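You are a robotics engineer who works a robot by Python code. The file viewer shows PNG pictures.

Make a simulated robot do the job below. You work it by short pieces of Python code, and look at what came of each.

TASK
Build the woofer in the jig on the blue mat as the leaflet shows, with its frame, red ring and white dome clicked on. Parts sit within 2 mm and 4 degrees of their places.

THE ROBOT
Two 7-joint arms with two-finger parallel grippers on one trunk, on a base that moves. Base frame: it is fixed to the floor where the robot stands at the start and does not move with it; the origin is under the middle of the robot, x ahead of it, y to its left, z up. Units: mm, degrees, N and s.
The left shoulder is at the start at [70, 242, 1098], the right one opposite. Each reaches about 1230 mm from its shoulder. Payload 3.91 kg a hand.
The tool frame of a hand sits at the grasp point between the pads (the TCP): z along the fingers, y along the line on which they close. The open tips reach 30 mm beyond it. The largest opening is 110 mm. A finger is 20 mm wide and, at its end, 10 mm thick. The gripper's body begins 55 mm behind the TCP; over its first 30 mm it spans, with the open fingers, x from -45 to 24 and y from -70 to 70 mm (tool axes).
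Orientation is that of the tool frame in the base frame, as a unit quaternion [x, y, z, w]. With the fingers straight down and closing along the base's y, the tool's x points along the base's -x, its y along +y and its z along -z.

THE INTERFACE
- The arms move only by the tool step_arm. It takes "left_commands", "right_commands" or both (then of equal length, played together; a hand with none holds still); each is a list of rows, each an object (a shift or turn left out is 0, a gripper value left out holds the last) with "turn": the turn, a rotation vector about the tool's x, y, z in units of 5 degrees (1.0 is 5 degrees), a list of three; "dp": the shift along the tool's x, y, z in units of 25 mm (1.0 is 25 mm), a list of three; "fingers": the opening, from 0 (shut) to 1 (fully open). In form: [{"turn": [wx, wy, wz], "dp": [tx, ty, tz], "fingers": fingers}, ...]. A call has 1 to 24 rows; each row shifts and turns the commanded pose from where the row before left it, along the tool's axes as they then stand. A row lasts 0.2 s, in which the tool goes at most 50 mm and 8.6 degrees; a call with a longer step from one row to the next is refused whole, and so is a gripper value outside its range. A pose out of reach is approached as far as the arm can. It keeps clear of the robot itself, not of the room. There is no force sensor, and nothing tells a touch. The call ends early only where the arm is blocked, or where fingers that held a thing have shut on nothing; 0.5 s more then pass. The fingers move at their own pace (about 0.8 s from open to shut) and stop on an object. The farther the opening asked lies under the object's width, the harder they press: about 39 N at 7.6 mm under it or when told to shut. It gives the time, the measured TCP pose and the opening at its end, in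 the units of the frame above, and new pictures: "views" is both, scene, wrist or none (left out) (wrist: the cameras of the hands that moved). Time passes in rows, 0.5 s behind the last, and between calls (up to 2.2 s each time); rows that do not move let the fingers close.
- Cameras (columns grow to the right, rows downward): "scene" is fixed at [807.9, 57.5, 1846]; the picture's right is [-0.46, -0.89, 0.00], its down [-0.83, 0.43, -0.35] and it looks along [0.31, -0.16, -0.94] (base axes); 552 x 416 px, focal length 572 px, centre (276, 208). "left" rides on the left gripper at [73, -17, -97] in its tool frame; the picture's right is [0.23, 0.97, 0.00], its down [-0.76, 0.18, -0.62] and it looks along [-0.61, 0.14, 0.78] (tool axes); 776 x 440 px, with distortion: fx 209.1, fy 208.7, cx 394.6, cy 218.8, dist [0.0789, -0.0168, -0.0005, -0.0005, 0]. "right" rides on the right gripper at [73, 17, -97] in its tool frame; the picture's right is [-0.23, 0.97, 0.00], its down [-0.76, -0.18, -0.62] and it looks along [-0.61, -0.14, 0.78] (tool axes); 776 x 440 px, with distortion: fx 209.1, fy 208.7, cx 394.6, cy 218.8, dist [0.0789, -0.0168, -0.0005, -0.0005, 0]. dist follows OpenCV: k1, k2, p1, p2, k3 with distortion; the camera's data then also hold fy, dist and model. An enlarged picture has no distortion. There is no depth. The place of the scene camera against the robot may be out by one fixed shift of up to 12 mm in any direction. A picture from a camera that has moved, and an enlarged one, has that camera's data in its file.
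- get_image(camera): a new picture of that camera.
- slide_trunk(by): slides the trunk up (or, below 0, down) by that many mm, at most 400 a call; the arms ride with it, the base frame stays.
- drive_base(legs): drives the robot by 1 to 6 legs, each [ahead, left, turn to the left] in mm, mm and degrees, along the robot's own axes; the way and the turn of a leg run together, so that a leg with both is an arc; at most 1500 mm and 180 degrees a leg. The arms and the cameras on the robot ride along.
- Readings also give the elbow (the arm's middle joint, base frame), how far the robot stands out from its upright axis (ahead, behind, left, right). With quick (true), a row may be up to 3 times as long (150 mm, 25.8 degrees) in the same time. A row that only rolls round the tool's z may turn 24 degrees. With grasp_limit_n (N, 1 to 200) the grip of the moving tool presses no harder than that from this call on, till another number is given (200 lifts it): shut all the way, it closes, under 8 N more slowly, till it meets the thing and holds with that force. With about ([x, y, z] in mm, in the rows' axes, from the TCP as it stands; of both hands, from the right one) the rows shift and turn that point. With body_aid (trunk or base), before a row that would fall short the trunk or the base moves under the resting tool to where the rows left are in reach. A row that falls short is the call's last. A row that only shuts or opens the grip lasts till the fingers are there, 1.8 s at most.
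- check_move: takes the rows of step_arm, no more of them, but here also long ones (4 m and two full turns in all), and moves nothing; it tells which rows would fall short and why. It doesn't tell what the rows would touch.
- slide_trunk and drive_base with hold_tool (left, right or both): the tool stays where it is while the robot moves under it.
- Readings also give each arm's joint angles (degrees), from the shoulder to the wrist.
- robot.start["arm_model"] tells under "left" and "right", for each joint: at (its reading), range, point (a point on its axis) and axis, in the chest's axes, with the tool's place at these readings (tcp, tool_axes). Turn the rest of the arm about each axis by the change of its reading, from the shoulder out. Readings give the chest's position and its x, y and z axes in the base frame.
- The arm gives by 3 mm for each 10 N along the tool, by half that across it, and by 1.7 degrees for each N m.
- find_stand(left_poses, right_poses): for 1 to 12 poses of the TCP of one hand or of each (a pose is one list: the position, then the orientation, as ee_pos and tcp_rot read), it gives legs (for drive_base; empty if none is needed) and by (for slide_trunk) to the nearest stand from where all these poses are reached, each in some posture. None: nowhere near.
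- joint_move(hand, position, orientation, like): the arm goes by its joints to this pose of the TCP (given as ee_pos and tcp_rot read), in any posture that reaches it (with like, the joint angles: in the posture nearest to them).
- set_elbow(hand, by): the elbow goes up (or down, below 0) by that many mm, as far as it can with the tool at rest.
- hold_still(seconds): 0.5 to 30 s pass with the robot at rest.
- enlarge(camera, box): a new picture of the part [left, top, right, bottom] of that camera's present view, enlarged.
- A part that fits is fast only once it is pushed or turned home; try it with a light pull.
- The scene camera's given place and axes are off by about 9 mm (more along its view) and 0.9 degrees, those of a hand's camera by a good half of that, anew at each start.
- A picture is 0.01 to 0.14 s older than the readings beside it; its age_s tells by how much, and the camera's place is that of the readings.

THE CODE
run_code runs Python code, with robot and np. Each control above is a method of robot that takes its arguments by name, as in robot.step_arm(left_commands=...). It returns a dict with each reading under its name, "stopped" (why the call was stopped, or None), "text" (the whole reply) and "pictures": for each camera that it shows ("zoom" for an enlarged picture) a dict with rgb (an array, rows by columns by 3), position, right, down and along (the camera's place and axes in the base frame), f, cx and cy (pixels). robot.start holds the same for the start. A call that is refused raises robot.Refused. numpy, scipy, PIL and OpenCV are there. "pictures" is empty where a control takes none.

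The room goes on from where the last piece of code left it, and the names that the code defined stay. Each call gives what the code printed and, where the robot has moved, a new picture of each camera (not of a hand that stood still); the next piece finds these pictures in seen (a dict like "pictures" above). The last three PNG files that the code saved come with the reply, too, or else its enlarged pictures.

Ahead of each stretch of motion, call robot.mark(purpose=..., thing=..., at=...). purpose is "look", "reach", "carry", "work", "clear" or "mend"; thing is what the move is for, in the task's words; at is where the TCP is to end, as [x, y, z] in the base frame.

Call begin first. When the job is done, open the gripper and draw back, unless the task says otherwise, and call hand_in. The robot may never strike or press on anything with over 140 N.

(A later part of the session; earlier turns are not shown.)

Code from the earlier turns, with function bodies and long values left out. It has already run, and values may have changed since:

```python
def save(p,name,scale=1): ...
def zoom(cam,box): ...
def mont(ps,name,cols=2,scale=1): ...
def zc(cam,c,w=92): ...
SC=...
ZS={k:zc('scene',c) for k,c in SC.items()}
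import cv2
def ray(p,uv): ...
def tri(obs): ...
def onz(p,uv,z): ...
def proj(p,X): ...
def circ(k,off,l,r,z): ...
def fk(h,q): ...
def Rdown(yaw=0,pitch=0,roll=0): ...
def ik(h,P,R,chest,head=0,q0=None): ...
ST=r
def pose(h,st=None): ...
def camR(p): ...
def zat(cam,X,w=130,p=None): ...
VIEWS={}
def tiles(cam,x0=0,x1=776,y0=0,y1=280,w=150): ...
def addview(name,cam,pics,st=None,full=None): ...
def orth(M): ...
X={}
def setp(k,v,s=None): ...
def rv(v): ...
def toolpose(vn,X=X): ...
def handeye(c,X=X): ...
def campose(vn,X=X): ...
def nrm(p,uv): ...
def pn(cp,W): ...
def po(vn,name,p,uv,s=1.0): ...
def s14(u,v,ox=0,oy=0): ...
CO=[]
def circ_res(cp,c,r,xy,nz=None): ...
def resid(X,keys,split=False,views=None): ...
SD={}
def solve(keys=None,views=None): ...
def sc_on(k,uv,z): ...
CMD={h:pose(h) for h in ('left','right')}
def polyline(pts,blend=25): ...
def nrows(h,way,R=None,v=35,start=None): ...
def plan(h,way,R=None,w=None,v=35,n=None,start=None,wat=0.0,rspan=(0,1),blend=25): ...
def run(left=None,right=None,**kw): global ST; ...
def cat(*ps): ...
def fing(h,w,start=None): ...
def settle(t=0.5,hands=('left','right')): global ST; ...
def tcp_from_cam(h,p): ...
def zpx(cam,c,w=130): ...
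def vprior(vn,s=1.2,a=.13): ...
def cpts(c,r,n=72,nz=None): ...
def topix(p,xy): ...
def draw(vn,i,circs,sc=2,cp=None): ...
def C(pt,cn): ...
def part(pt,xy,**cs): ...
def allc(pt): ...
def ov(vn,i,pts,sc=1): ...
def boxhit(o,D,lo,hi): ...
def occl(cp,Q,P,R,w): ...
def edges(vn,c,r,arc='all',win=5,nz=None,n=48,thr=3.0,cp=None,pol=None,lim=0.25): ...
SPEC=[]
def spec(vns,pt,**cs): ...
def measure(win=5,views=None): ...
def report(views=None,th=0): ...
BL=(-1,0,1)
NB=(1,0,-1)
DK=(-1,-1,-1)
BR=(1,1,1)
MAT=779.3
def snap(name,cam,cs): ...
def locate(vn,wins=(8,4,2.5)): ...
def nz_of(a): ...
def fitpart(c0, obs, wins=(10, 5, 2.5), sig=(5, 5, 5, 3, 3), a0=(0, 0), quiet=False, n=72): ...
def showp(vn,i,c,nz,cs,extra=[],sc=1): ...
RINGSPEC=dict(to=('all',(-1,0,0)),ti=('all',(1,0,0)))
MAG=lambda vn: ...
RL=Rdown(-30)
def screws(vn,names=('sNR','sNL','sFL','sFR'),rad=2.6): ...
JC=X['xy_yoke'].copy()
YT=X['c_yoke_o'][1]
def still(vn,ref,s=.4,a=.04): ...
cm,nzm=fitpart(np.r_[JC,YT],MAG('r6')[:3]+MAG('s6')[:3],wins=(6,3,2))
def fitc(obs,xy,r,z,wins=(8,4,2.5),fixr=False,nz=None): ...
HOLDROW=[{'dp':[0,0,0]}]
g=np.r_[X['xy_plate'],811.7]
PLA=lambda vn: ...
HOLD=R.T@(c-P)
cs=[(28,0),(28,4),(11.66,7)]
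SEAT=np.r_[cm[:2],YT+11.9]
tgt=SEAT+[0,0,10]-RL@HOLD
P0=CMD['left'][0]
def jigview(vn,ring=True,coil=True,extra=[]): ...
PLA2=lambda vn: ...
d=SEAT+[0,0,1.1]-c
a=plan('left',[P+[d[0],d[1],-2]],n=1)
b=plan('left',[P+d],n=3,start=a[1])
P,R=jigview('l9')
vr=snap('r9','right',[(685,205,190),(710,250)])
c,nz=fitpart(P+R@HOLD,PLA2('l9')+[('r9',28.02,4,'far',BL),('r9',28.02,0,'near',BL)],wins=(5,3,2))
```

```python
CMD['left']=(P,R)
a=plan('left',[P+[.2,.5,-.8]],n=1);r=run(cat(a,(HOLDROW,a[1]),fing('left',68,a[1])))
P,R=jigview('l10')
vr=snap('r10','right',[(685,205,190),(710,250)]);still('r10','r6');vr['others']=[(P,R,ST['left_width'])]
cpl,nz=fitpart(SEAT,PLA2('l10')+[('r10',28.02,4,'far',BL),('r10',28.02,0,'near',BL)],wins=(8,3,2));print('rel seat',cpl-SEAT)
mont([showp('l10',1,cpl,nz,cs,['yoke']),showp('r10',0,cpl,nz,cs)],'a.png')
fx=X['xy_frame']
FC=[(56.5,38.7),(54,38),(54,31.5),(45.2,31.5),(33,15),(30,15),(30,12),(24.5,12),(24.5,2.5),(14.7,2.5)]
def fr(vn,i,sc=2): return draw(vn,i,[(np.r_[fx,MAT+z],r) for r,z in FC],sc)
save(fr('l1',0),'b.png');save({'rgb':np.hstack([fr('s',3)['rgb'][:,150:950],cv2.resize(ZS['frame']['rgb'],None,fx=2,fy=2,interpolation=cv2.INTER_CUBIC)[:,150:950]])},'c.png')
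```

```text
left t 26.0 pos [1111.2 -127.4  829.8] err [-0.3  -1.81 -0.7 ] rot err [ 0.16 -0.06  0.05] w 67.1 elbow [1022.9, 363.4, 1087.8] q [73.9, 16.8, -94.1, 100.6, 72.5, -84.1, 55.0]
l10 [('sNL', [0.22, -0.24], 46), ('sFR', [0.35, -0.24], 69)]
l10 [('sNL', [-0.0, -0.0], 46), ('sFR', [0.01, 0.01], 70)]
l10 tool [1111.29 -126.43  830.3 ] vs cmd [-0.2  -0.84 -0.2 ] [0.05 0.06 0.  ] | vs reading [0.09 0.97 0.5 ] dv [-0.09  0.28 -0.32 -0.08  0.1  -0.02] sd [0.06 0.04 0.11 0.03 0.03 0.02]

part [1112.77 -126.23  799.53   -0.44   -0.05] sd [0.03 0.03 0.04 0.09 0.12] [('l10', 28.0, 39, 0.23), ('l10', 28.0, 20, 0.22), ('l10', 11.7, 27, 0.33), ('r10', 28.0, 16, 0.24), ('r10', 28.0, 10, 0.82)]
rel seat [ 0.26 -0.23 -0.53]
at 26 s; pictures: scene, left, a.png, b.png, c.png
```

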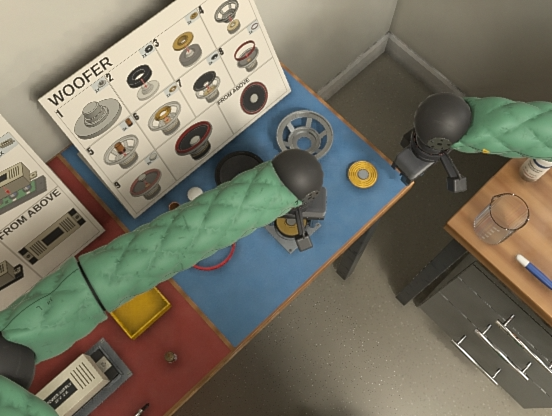

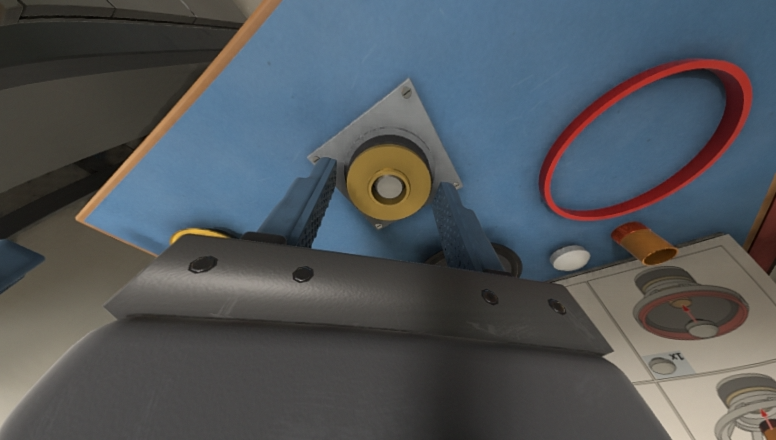

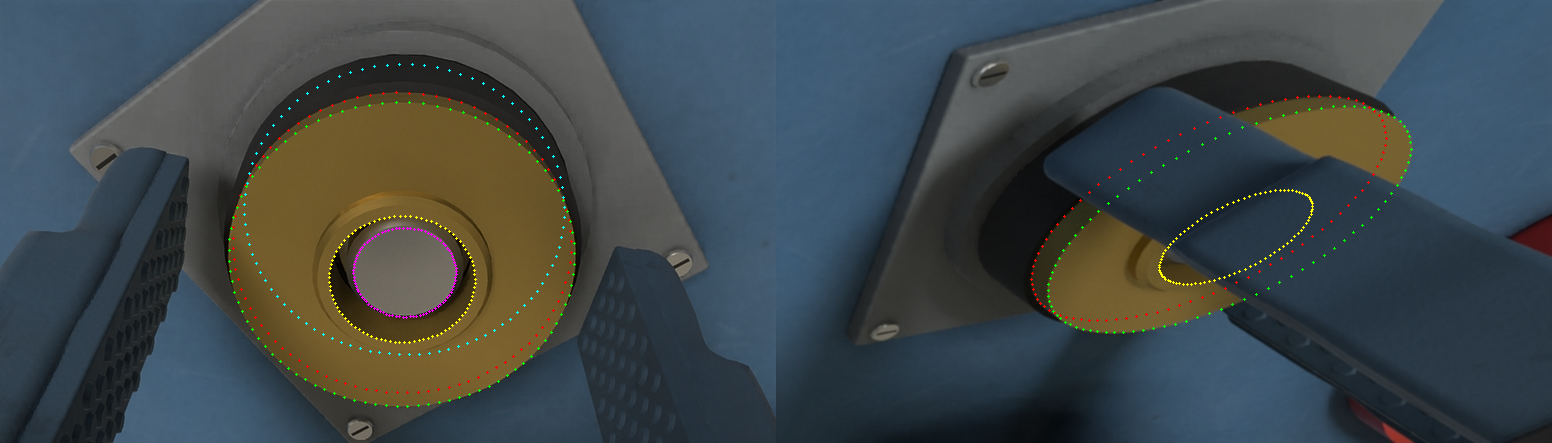

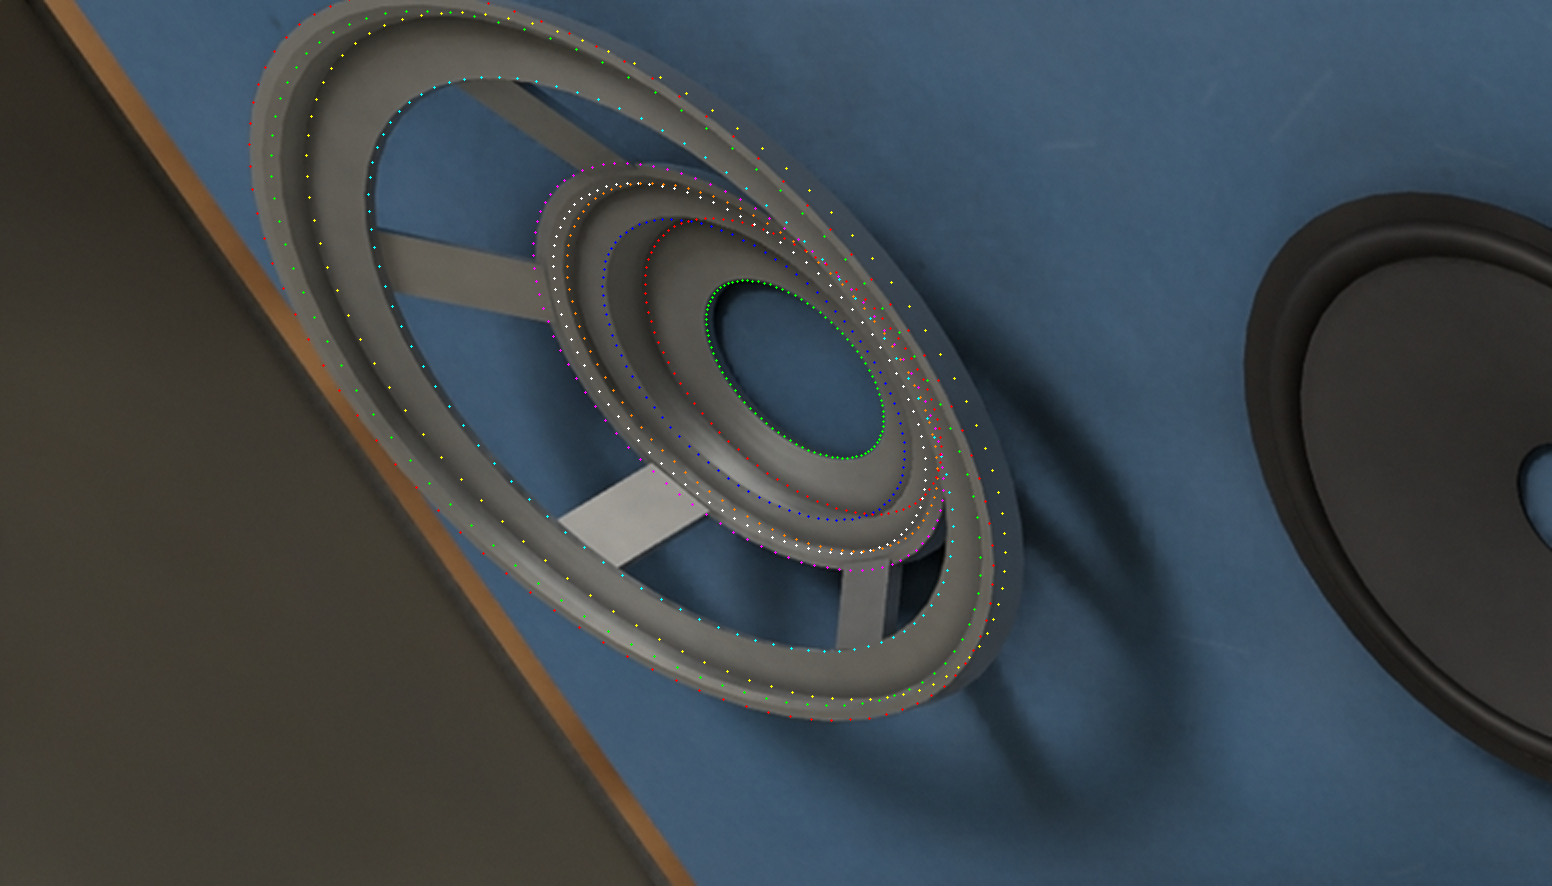

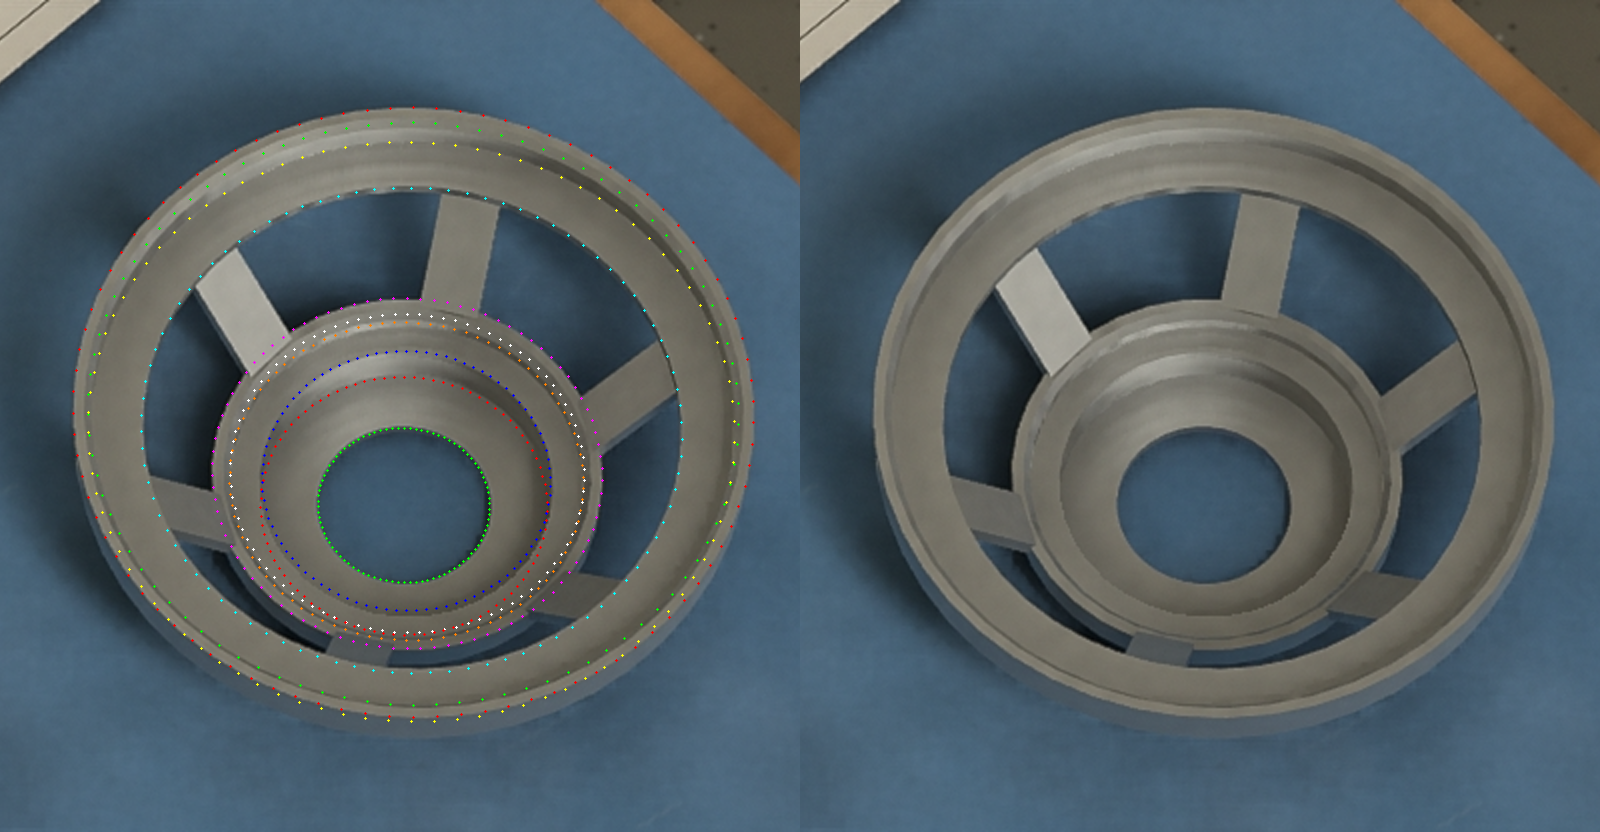

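```python
CMD['left']=(P,R);CMD['right']=toolpose('r6')
RC=Rdown(-50);RR=Rdown(0)
gl=np.r_[X['xy_coil'],848];gr=np.r_[X['xy_frame'],MAT+30+22]
P0=CMD['right'][0]
pl_=plan('left',[[P[0],P[1],865],[gl[0],gl[1],868],gl],RC,w=38,n=9,wat=.15,rspan=(.1,.9),blend=20)
pr_=plan('right',[[1150,-315,875],[gr[0],gr[1],875],gr],RR,w=16,n=9,blend=20)
robot.mark(purpose='reach',thing='frame',at=[gr[0],gr[1],MAT+34])
print(robot.check_move(left_commands=pl_[0],right_commands=pr_[0])['text'])
r=run(pl_,pr_)
vr=snap('r11','right',[(395,165,330),(395,175,160),(620,150,260),(330,110,180),(460,100,180)])
vl=snap('l11','left',[(385,180,160),(110,190,220),(110,215,150),(350,70,260),(230,220,200)])
addview('s11','scene',[zc('scene',SC['jig'])])
al=['frame','cone','ring','coil','dome','jig']
mont([ov('r11',i,al) for i in range(3)]+[ov('l11',i,al) for i in (0,1,3)],'a.png')
```

```text
every row is in reach
left t 28.3 pos [1235.7   63.6  850. ] err [-0.82  2.13  2.  ] rot err [ 0.41  0.06 -0.05] w 37.7 elbow [984.0, 497.2, 1129.6] q [77.4, 31.2, -93.1, 95.3, 77.8, -81.6, 15.0]
right t 28.3 pos [1253.1 -231.5  831.8] err [-2.51 -0.48  0.5 ] rot err [ 0.23  0.23 -0.  ] w 15.5 elbow [899.3, -590.1, 1077.4] q [66.1, 44.4, -78.7, 95.7, -107.7, 85.7, -129.5]
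at 28 s; pictures: scene, right, left, a.png
```

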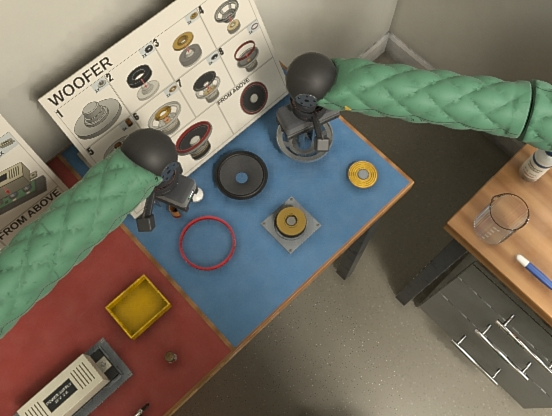

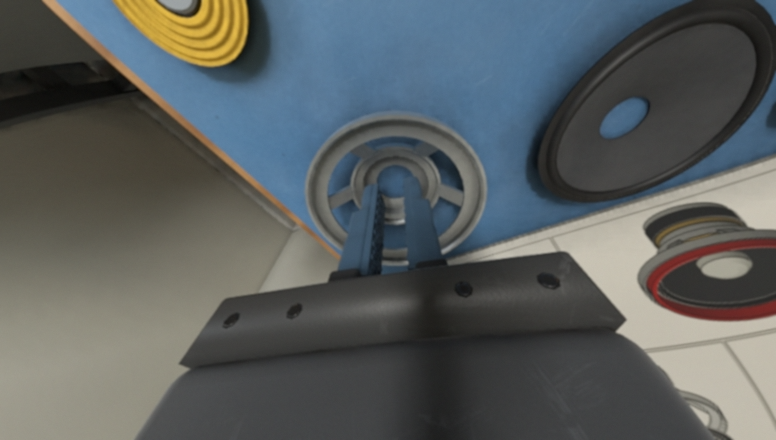

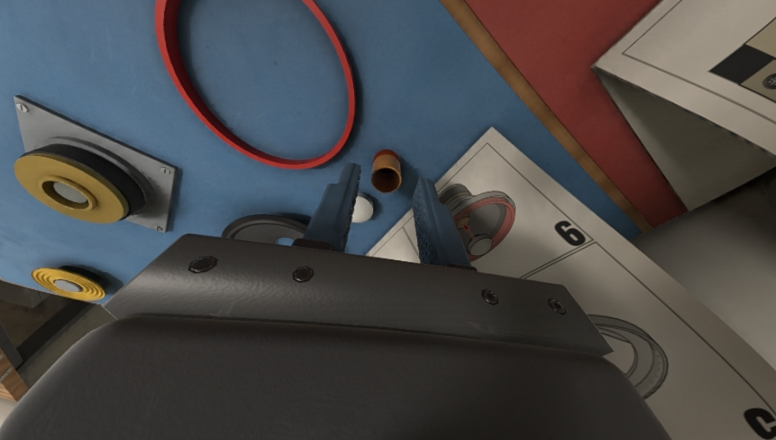

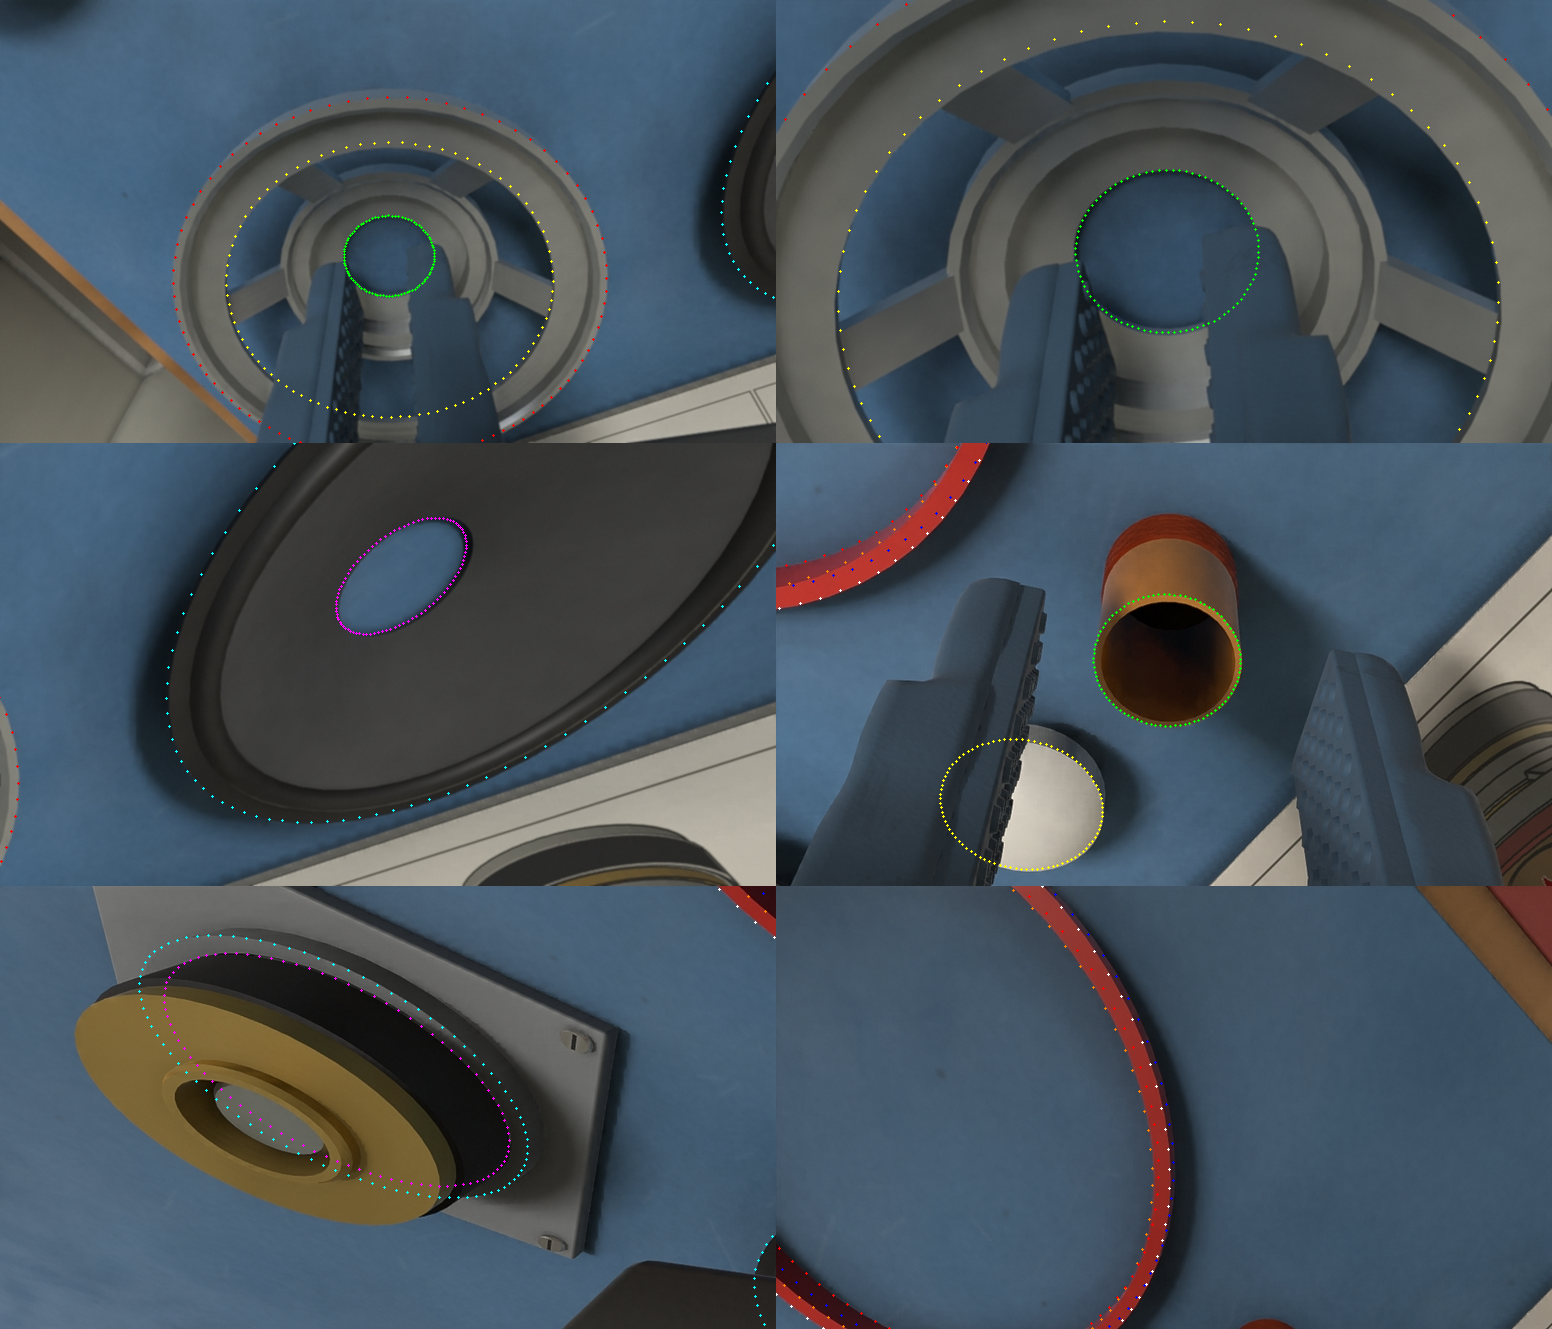

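```python
VIEWS['r11']['pics']+=[zpx('right',(185,35),170),zpx('right',(690,60),200),zpx('right',(330,200),150),zpx('right',(465,200),150)]
VIEWS['l11']['pics']+=[zpx('left',(50,120),130),zpx('left',(210,80),220),zpx('left',(70,280),130)]
screws('l11');spec('l11','ring',**RINGSPEC);spec('l11','coil',to=('far',BL));spec('l11','dome',o=('far',DK));spec('l11 r11','spider',o=('far',BL))
part('frame',None,lt=[45.2,MAT+33],ho=[33,MAT+15],hi=[25,MAT+11])
spec('r11','cone',o=('far',BL),h=('all',NB));spec('r11','frame',to=('far',(-1,-.3,.3)),h=('near',NB),li=('far',NB))
spec('r11 s l1 r1','frame',lt=('near',NB),ho=('far',(-1,-.3,.3)));spec('r11 s','frame',hi=('near',BR))
for w_ in (5,2.5):
    measure(w_);print(solve())
report(th=0.8)
for k in X:
    if k[:2] in('he','xy','c_') or k in('v_r11','v_l11'): print(k,X[k],SD[k])
print(toolpose('r11')[0],toolpose('l11')[0])
mont([ov('r11',1,['frame'],2)],'a.png',1)
```

```text
l11 [('sNL', [0.43, 0.59], 89), ('sFL', [0.23, 0.42], 77)]
0.569470405544626
0.4248094668716468
('C', 's', 'plate', 'hb') 18 1.23; ('C', 'l2', 'plate', 'hb') 19 1.12; ('C', 's', 'ring', 'bo') 15 1.11; ('C', 'r2', 'ring', 'bo') 10 0.8; ('C', 's', 'cone', 'h') 48 1.02; ('C', 'r11', 'cone', 'o') 16 1.35; ('C', 'r11', 'cone', 'h') 46 1.8; 
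he_left [-2.67  3.11  0.77 -1.01 -0.19  0.12] [0.41 0.21 0.72 0.05 0.05 0.07]
he_right [ 4.82  1.12  0.13  0.1  -0.71 -0.43] [0.46 0.25 0.74 0.06 0.08 0.06]
he_scene [ 5.45 -0.65 -7.07  0.48  0.67  0.47] [1.44 1.48 1.53 0.07 0.07 0.07]
xy_jig [1112.56 -125.81] [0.46 0.31]
c_jig_ro [ 33.   787.66] [0.08 0.71]
c_jig_ri [ 29.38 787.67] [0.07 0.71]
xy_yoke [1112.53 -125.84] [0.47 0.31]
c_yoke_o [ 28.05 788.18] [0.05 0.71]
c_yoke_top [  8.3 804.5] [3.   5.99]
xy_magnet [1057.69  -28.01] [0.5  0.35]
c_magnet_to [ 29.49 791.23] [0.05 0.72]
c_magnet_bo [ 29.5  779.42] [0.11 0.8 ]
c_magnet_ti [ 15.6 790. ] [3.   5.99]
c_magnet_bi [ 14.97 780.06] [0.11 0.76]
xy_plate [1042.44   49.07] [0.54 0.41]
c_plate_to [ 28.05 786.13] [0.06 0.74]
c_plate_hi [ 11.69 789.1 ] [0.05 0.75]
c_plate_hb [ 12.17 778.04] [0.09 0.78]
xy_ring [1151.62   34.54] [0.53 0.39]
c_ring_to [ 53.16 788.18] [0.06 0.71]
c_ring_ti [ 49.53 788.18] [0.06 0.71]
c_ring_bo [ 52.92 779.76] [0.09 0.72]
c_ring_bi [ 49.56 779.14] [0.1  0.73]
xy_spider [1137.79 -300.91] [0.49 0.34]
c_spider_o [ 29.04 791.58] [0.11 0.73]
xy_cone [1245.9   -83.76] [0.51 0.36]
c_cone_o [ 53.07 794.97] [0.07 0.72]
c_cone_h [ 11.45 779.87] [0.02 0.72]
xy_frame [1255.62 -231.17] [0.5  0.36]
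c_frame_to [ 56.51 817.86] [0.09 0.73]
c_frame_h [ 14.64 781.49] [0.11 0.76]
c_frame_li [ 45.28 809.4 ] [0.11 0.74]
xy_coil [1236.59   61.4 ] [0.57 0.44]
c_coil_to [ 10.87 810.19] [0.05 0.71]
xy_dome [1251.58   14.4 ] [0.55 0.42]
c_dome_o [ 14.99 791.06] [0.11 0.75]
v_r11 [ 0.01 -0.06 -0.48 -0.03  0.05  0.05] [0.32 0.36 0.37 0.06 0.09 0.05]
v_l11 [-0.04 -0.13 -0.03 -0.    0.12  0.01] [0.43 0.46 0.35 0.07 0.07 0.05]
c_frame_lt [ 44.91 812.03] [0.11 0.76]
c_frame_ho [ 33.08 793.72] [0.13 0.76]
c_frame_hi [ 24.97 789.89] [0.11 0.79]
[1253.05 -232.18  830.17] [1235.61   63.85  850.15]
at 28 s; pictures: a.png
```

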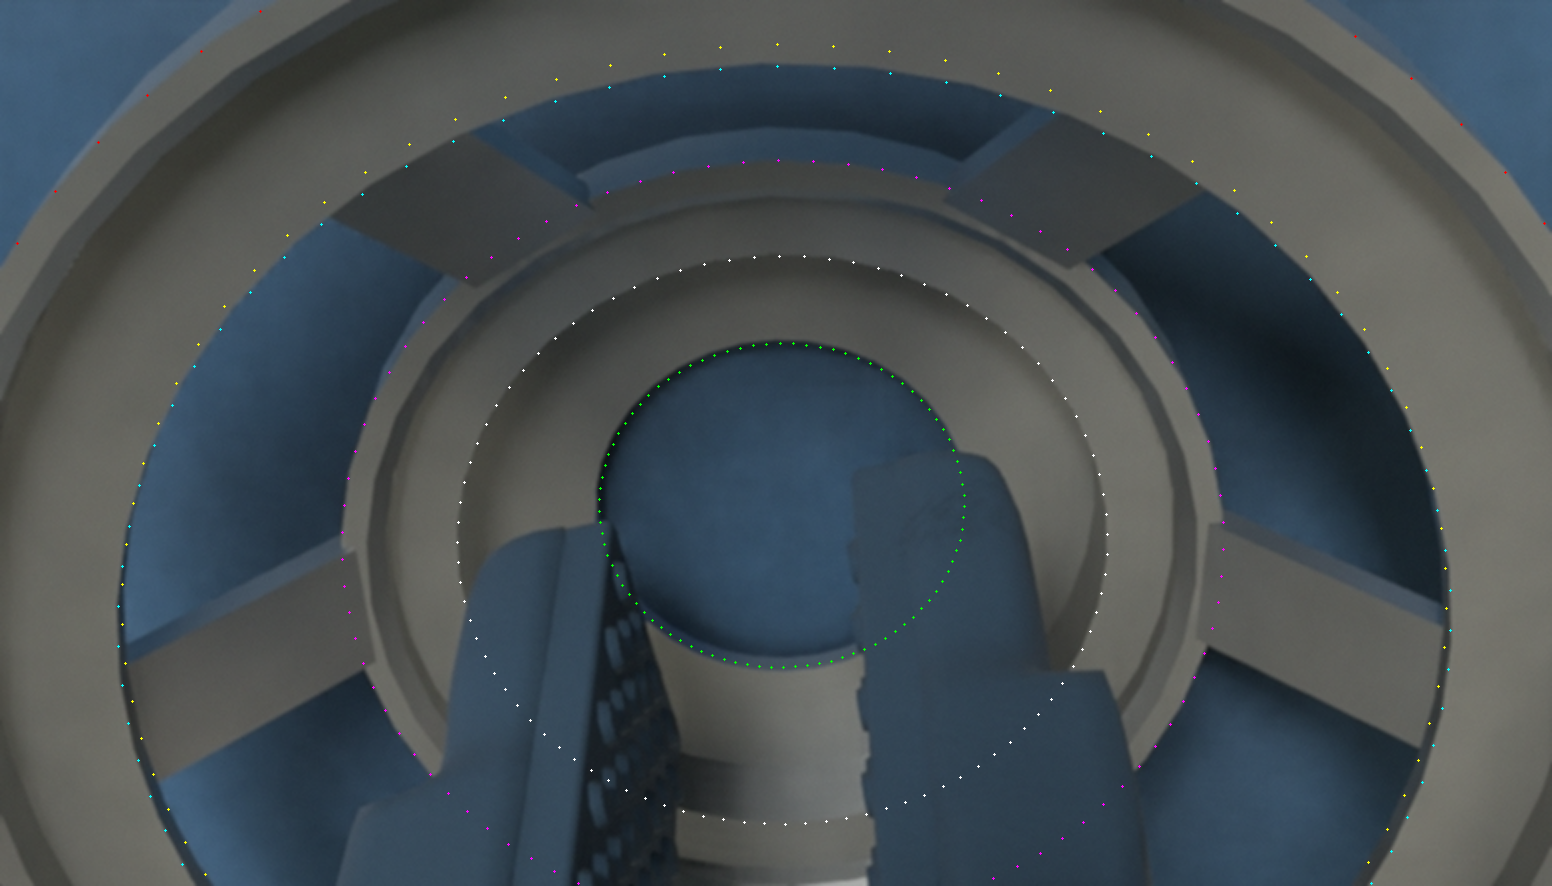

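```python
CMD['right']=toolpose('r11');CMD['left']=toolpose('l11')
g=np.r_[X['xy_frame'],MAT+33.9]
a=plan('right',[g],RR,n=3)
r=run(right=cat(a,(HOLDROW,a[1]),fing('right',33,a[1])))
vr=snap('r12','right',[(395,175,330),(395,185,160),(620,160,260),(330,130,180),(460,120,180),(185,35,170),(320,210,150),(475,200,150)])
FRA=lambda vn:[(vn,56.51,38.56,'far',(-1,-.3,.3)),(vn,44.91,32.73,'near',NB),(vn,45.28,30.1,'far',NB),(vn,24.97,10.6,'near',BR),(vn,14.64,2.2,'near',NB)]
spec('r12','cone',o=('far',BL),h=('all',NB));spec('r12','spider',o=('far',BL))
P,R=locate('r12',(5,2.5))
c,nz=fitpart(np.r_[X['xy_frame'],MAT],FRA('r12'));HOLD=R.T@(c-P);print('in tool',HOLD,np.degrees(R.T@nz))
FCS=[(56.51,38.56),(44.91,32.73),(33.08,14.4),(24.97,10.6),(14.64,2.2)]
mont([showp('r12',0,c,nz,FCS),showp('r12',1,c,nz,FCS)],'a.png')
```

```text
right t 34.2 pos [1255.  -231.   813.2] err [-0.62  0.17  0.  ] rot err [-0.11 -0.11  0.11] w 27.6 elbow [901.5, -588.4, 1069.5] q [65.2, 43.8, -79.2, 94.6, -108.8, 84.5, -129.8]
r12 tool [1254.83 -231.82  811.52] vs cmd [-0.79 -0.65 -1.68] [0.69 0.52 0.12] | vs reading [-0.17 -0.82 -1.68] dv [ 0.43 -0.94 -1.    0.78  0.62  0.01] sd [0.07 0.12 0.16 0.07 0.1  0.02]
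('C', 'r12', 'cone', 'o') 11 1.72; ('C', 'r12', 'cone', 'h') 47 1.28; 
part [1255.09 -231.34  778.38    0.49   -0.94] sd [0.05 0.05 0.06 0.08 0.12] [('r12', 56.5, 17, 0.42), ('r12', 44.9, 12, 0.2), ('r12', 45.3, 7, 0.56), ('r12', 25.0, 20, 0.25), ('r12', 14.6, 18, 0.31)]
in tool [-0.56  0.07 33.14] [  0.03  -0.25 -57.3 ]
at 34 s; pictures: scene, right, a.png
```

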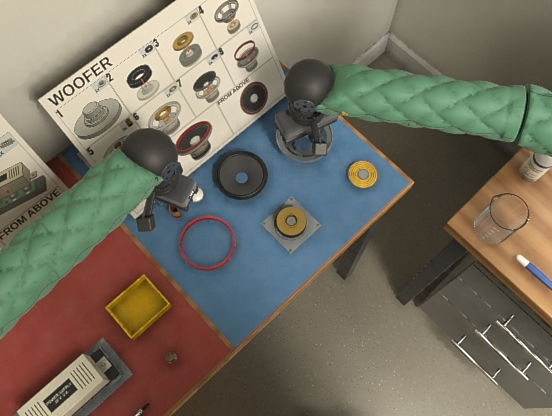

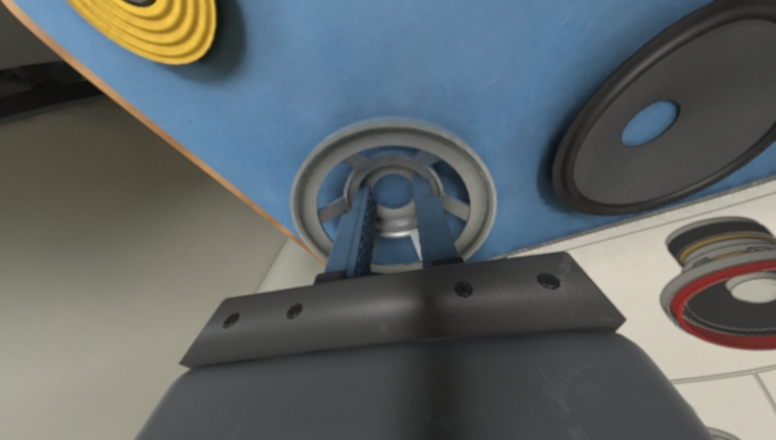

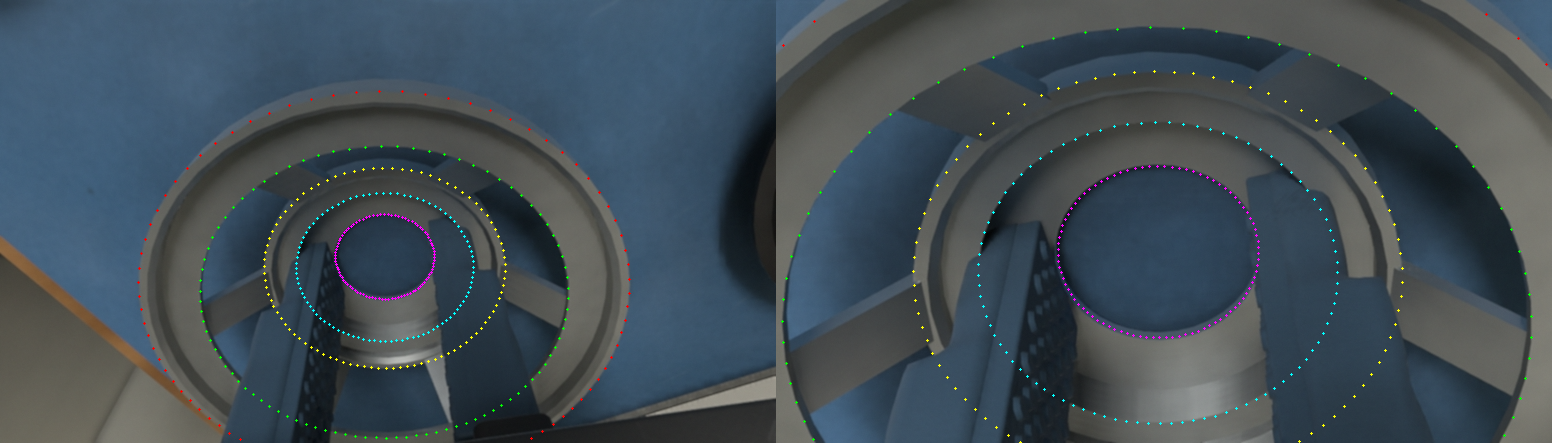

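```python
def backz(vn,i,uv,z):
    cp=campose(vn);d=cp[1]@np.r_[nrm(VIEWS[vn]['pics'][i],uv),1];return cp[0]+d*(z-cp[0][2])/d[2]
for a_,b_ in [((332,217),(470,132)),((1055,113),(1205,192))]:
    m=(backz('r11',1,np.array(a_)/2,MAT+31)+backz('r11',1,np.array(b_)/2,MAT+31))/2-np.r_[X['xy_frame'],0];print('spoke',np.degrees(np.arctan2(m[1],m[0]))%60)
SPEC[:]=[s_ for s_ in SPEC if s_[0]!='r12'];CO[:]=[s_ for s_ in CO if s_[0]!='r12']
screws('s11')
cpl,nzp=fitpart(cpl,[('s11',28.05,4,'all',(-1,-.7,0)),('s11',11.69,7,'near',BR),('l11',28.05,4,'far',BL),('l11',28.05,4,'near',DK),('l11',11.69,7,'far',BR)],wins=(4,2))
FSEAT=cpl+[0,0,4];print(FSEAT)
tgt=FSEAT+[0,0,9]-RR@HOLD
robot.mark(purpose='carry',thing='frame',at=(tgt-[0,0,9]).tolist())
P0=CMD['right'][0]
r=run(right=plan('right',[[P0[0],P0[1],858],[tgt[0],tgt[1],862],tgt],RR,v=24,blend=15))
def rjig(vn,cs=[]):
    v=snap(vn,'right',[(395,175,330),(395,185,160),(330,130,180),(460,120,180),(320,210,150),(475,200,150),(130,280,200),(690,150,200),(690,240,170),(400,60,200)]+cs);return v
def lside(vn,ref='l11'):
    v=snap(vn,'left',[(110,190,220),(100,230,200),(50,120,130),(210,80,220),(350,70,260),(385,180,160),(160,190,130),(60,200,130)]);still(vn,ref);v['others']=[(*pose('right'),ST['right_width'])];return v
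rjig('r13');lside('l13')
al=['cone','ring','coil','dome','jig','spider']
mont([ov('r13',i,al) for i in (0,1,6,7)]+[ov('l13',i,al) for i in (0,1)],'a.png')
```

```text
spoke 17.53468529966537
spoke 20.76253915029912
s11 [('sNR', [-0.01, -0.11], 49), ('sNL', [-0.04, 0.02], 53), ('sFL', [-0.02, -0.01], 55), ('sFR', [-0.0, -0.08], 46)]
part [1112.57 -126.28  800.07   -0.05   -0.09] sd [0.03 0.05 0.04 0.1  0.07] [('s11', 28.1, 68, 0.09), ('s11', 11.7, 30, 0.11), ('l11', 28.1, 21, 0.14), ('l11', 28.1, 20, 0.13), ('l11', 11.7, 29, 0.16)]
[1112.57 -126.28  804.07]
right t 36.9 pos [1110.9 -126.8  844.4] err [-1.11 -0.45 -1.81] rot err [ 0.   -0.11  0.  ] w 27.6 elbow [895.7, -581.6, 1054.2] q [63.8, 43.2, -80.5, 114.6, -111.6, 89.6, -110.0]
at 37 s; pictures: scene, right, a.png
```

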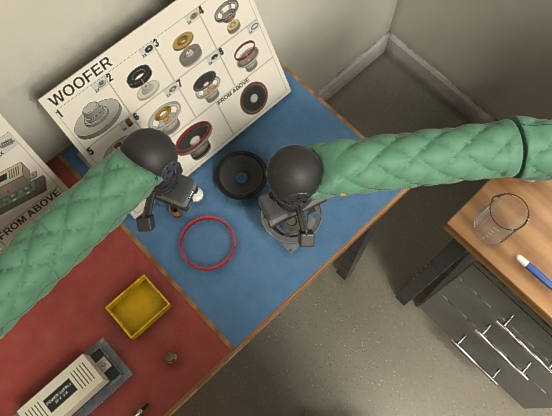

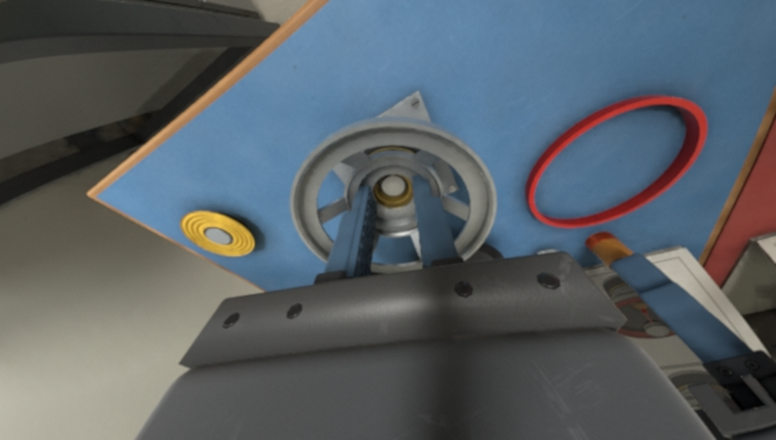

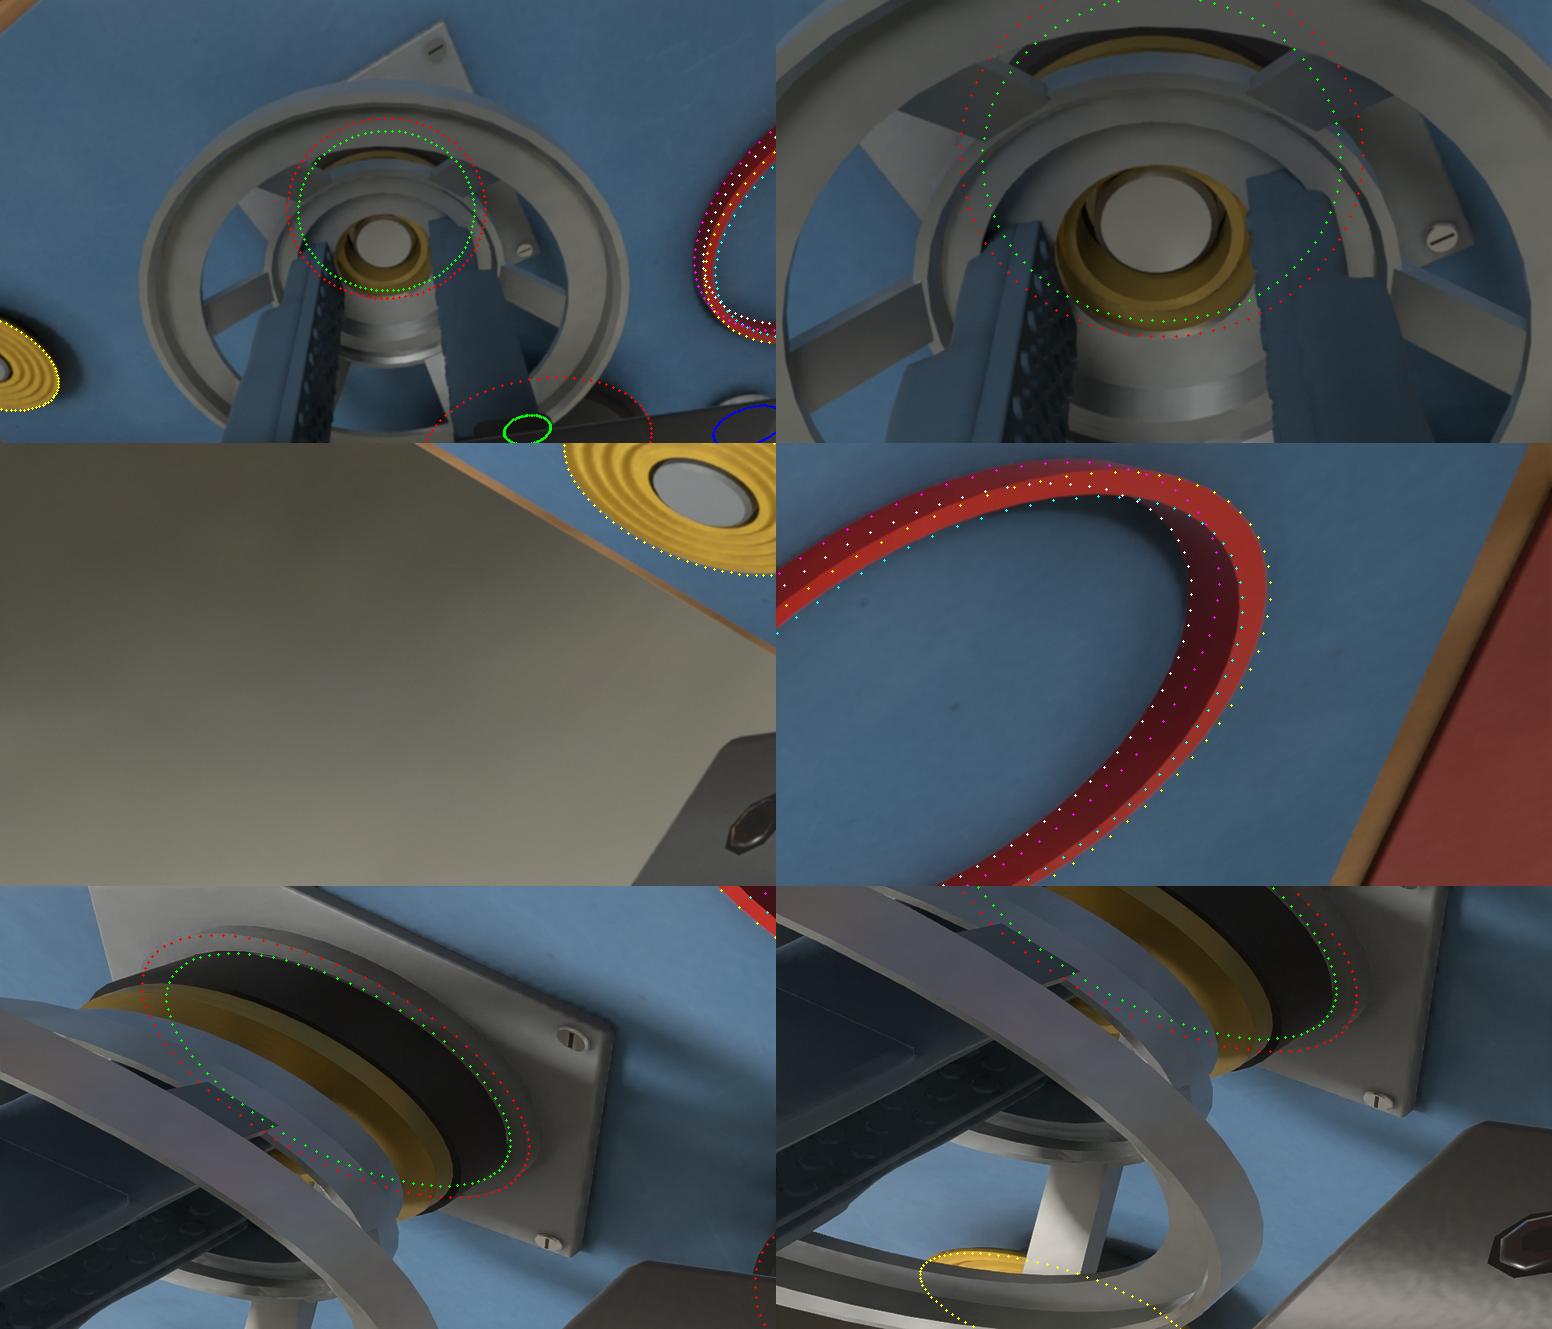

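```python
def rjig(vn,spider=True):
    v=snap(vn,'right',[(395,175,330),(395,185,160),(330,130,180),(460,120,180),(320,210,150),(475,200,150),(215,232,150),(660,140,200),(580,195,170),(415,100,130)])
    spec(vn,'ring',**RINGSPEC)
    if spider: spec(vn,'spider',o=('far',BL))
    screws(vn,('sNL','sFL'));locate(vn,(6,));screws(vn,('sNL','sFL'));return locate(vn,(3,2))
def lside(vn,ref='l11'):
    v=snap(vn,'left',[(110,190,220),(100,240,200),(50,120,130),(210,80,220),(350,70,260),(385,180,160),(160,195,150),(60,200,130),(280,150,160)]);still(vn,ref,.5,.05);v['others']=[(*pose('right'),ST['right_width'])]
    screws(vn,('sNL','sFL','sFR'));spec(vn,'ring',**RINGSPEC);spec(vn,'coil',to=('far',BL));return locate(vn,(4,2))
P,R=rjig('r13');lside('l13')
c,nz=fitpart(P+R@HOLD,FRA('r13')[:4],wins=(4,2));print('in tool',R.T@(c-P),'rel seat',c-FSEAT)
print('rim bottom',fitc([('l13','near',None),('r13','near',None)],c[:2],56.5,c[2]+30,wins=(5,3),fixr=True),c[2])
PCS=[(28.05,4),(11.69,7)]
mont([draw('r13',1,[(cpl+[0,0,7],11.69),(np.r_[JC,804.3],8.3),(c+[0,0,2.2],14.64)]),showp('l13',1,c,nz,[(56.5,38.56),(56.5,30),(28,0)])],'a.png',1,1.5)
```

```text
r13 [('sNL', [-0.39, -0.77], 44), ('sFL', [-0.6, -0.73], 58)]
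r13 tool [1111.77 -125.57  844.14] vs cmd [-0.24  0.78 -2.07] [-0.1  -0.23 -0.01] | vs reading [ 0.87  1.23 -0.26] dv [ 0.15  0.74  0.4  -0.07 -0.11 -0.07] sd [0.05 0.05 0.04 0.01 0.04 0.01]

r13 [('sNL', [-0.03, -0.04], 44), ('sFL', [-0.01, -0.03], 58)]
r13 tool [1111.76 -125.57  844.14] vs cmd [-0.25  0.78 -2.07] [-0.1  -0.24 -0.01] | vs reading [ 0.86  1.23 -0.26] dv [ 0.14  0.74  0.4  -0.07 -0.12 -0.07] sd [0.05 0.05 0.04 0.01 0.04 0.01]

l13 [('sNL', [-0.71, -0.07], 80), ('sFL', [-0.58, 0.07], 38)]
l13 tool [1236.05   63.64  849.98] vs cmd [ 0.45 -0.21 -0.17] [-0.   -0.03  0.01] | vs reading [0.15 0.24 0.18] dv [ 0.45 -0.21 -0.17 -0.   -0.03  0.01] sd [0.06 0.05 0.08 0.03 0.04 0.02]

part [1112.47 -125.61  810.99   -0.35    0.01] sd [0.15 0.04 0.05 0.39 0.12] [('r13', 56.5, 20, 0.2), ('r13', 44.9, 1, 0.41), ('r13', 45.3, 4, 0.54), ('r13', 25.0, 20, 0.24)]
in tool [-0.57  0.02 33.15] rel seat [-0.09  0.67  6.92]
rim bottom (array([ 56.6 , 841.49]), array([0.06, 0.06]), [7, 12], 0.63) 810.9904373436578
at 37 s; pictures: none, as the robot has not moved
```

```python
CMD['right']=(P,R);d=FSEAT-c
a=plan('right',[P+[d[0],d[1],-1.5]],RR,n=1);b=plan('right',[P+d],n=3,start=a[1])
r=run(right=cat(a,b))
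def framecheck(k):
    P,R=rjig('r%s'%k);lside('l%s'%k)
    c,nz=fitpart(P+R@HOLD,FRA('r%s'%k)[:4]+[('l%s'%k,56.5,30.4,'near',None)],wins=(5,2));print('in tool',R.T@(c-P),'rel seat',c-FSEAT)
    mont([draw('r%s'%k,1,[(cpl+[0,0,7],11.69),(np.r_[JC,804.3],8.3),(c+[0,0,2.2],14.64)],1),showp('l%s'%k,0,c,nz,[(56.5,38.56),(56.5,30.4),(28,0)])],'a.png',1,1.6)
    return P,R,c,nz
P,R,c,nz=framecheck(14)
```

```text
right t 38.4 pos [1111.5 -126.2  840.3] err [-0.36  0.04  3.09] rot err [-0.   -0.11 -0.  ] w 27.6 elbow [895.7, -584.9, 1054.3] q [63.4, 43.2, -80.7, 114.4, -111.9, 89.3, -110.1]
r14 [('sNL', [0.27, -0.4], 43), ('sFL', [0.42, -0.34], 60)]
r14 tool [1111.01 -125.99  839.03] vs cmd [-0.85  0.25  1.81] [-0.07 -0.23  0.01] | vs reading [-0.49  0.21 -1.27] dv [-0.3   0.43 -0.3  -0.05 -0.08 -0.  ] sd [0.05 0.04 0.03 0.01 0.04 0.01]
('C', 'r14', 'ring', 'to') 41 1.02; 
r14 [('sNL', [-0.04, -0.03], 43), ('sFL', [-0.01, -0.03], 60)]
r14 tool [1111.   -125.99  839.03] vs cmd [-0.85  0.26  1.82] [-0.07 -0.23  0.01] | vs reading [-0.5   0.21 -1.27] dv [-0.31  0.43 -0.3  -0.05 -0.08 -0.  ] sd [0.05 0.04 0.03 0.01 0.04 0.01]

l14 [('sNL', [-0.58, -0.16], 80), ('sFL', [-0.48, -0.01], 51)]
l14 tool [1235.97   63.82  850.02] vs cmd [ 0.36 -0.03 -0.14] [-0.01 -0.03  0.02] | vs reading [0.27 0.22 0.02] dv [ 0.36 -0.03 -0.14 -0.01 -0.03  0.02] sd [0.06 0.05 0.08 0.03 0.04 0.01]

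part [1111.57 -125.98  805.9     0.02   -0.03] sd [0.08 0.03 0.05 0.18 0.05] [('r14', 56.5, 20, 0.28), ('r14', 44.9, 1, 0.01), ('r14', 45.3, 4, 0.46), ('r14', 25.0, 21, 0.24), ('l14', 56.5, 8, 0.27)]
in tool [-0.43  0.04 33.13] rel seat [-1.    0.3   1.83]
at 38 s; pictures: scene, right, a.png
```

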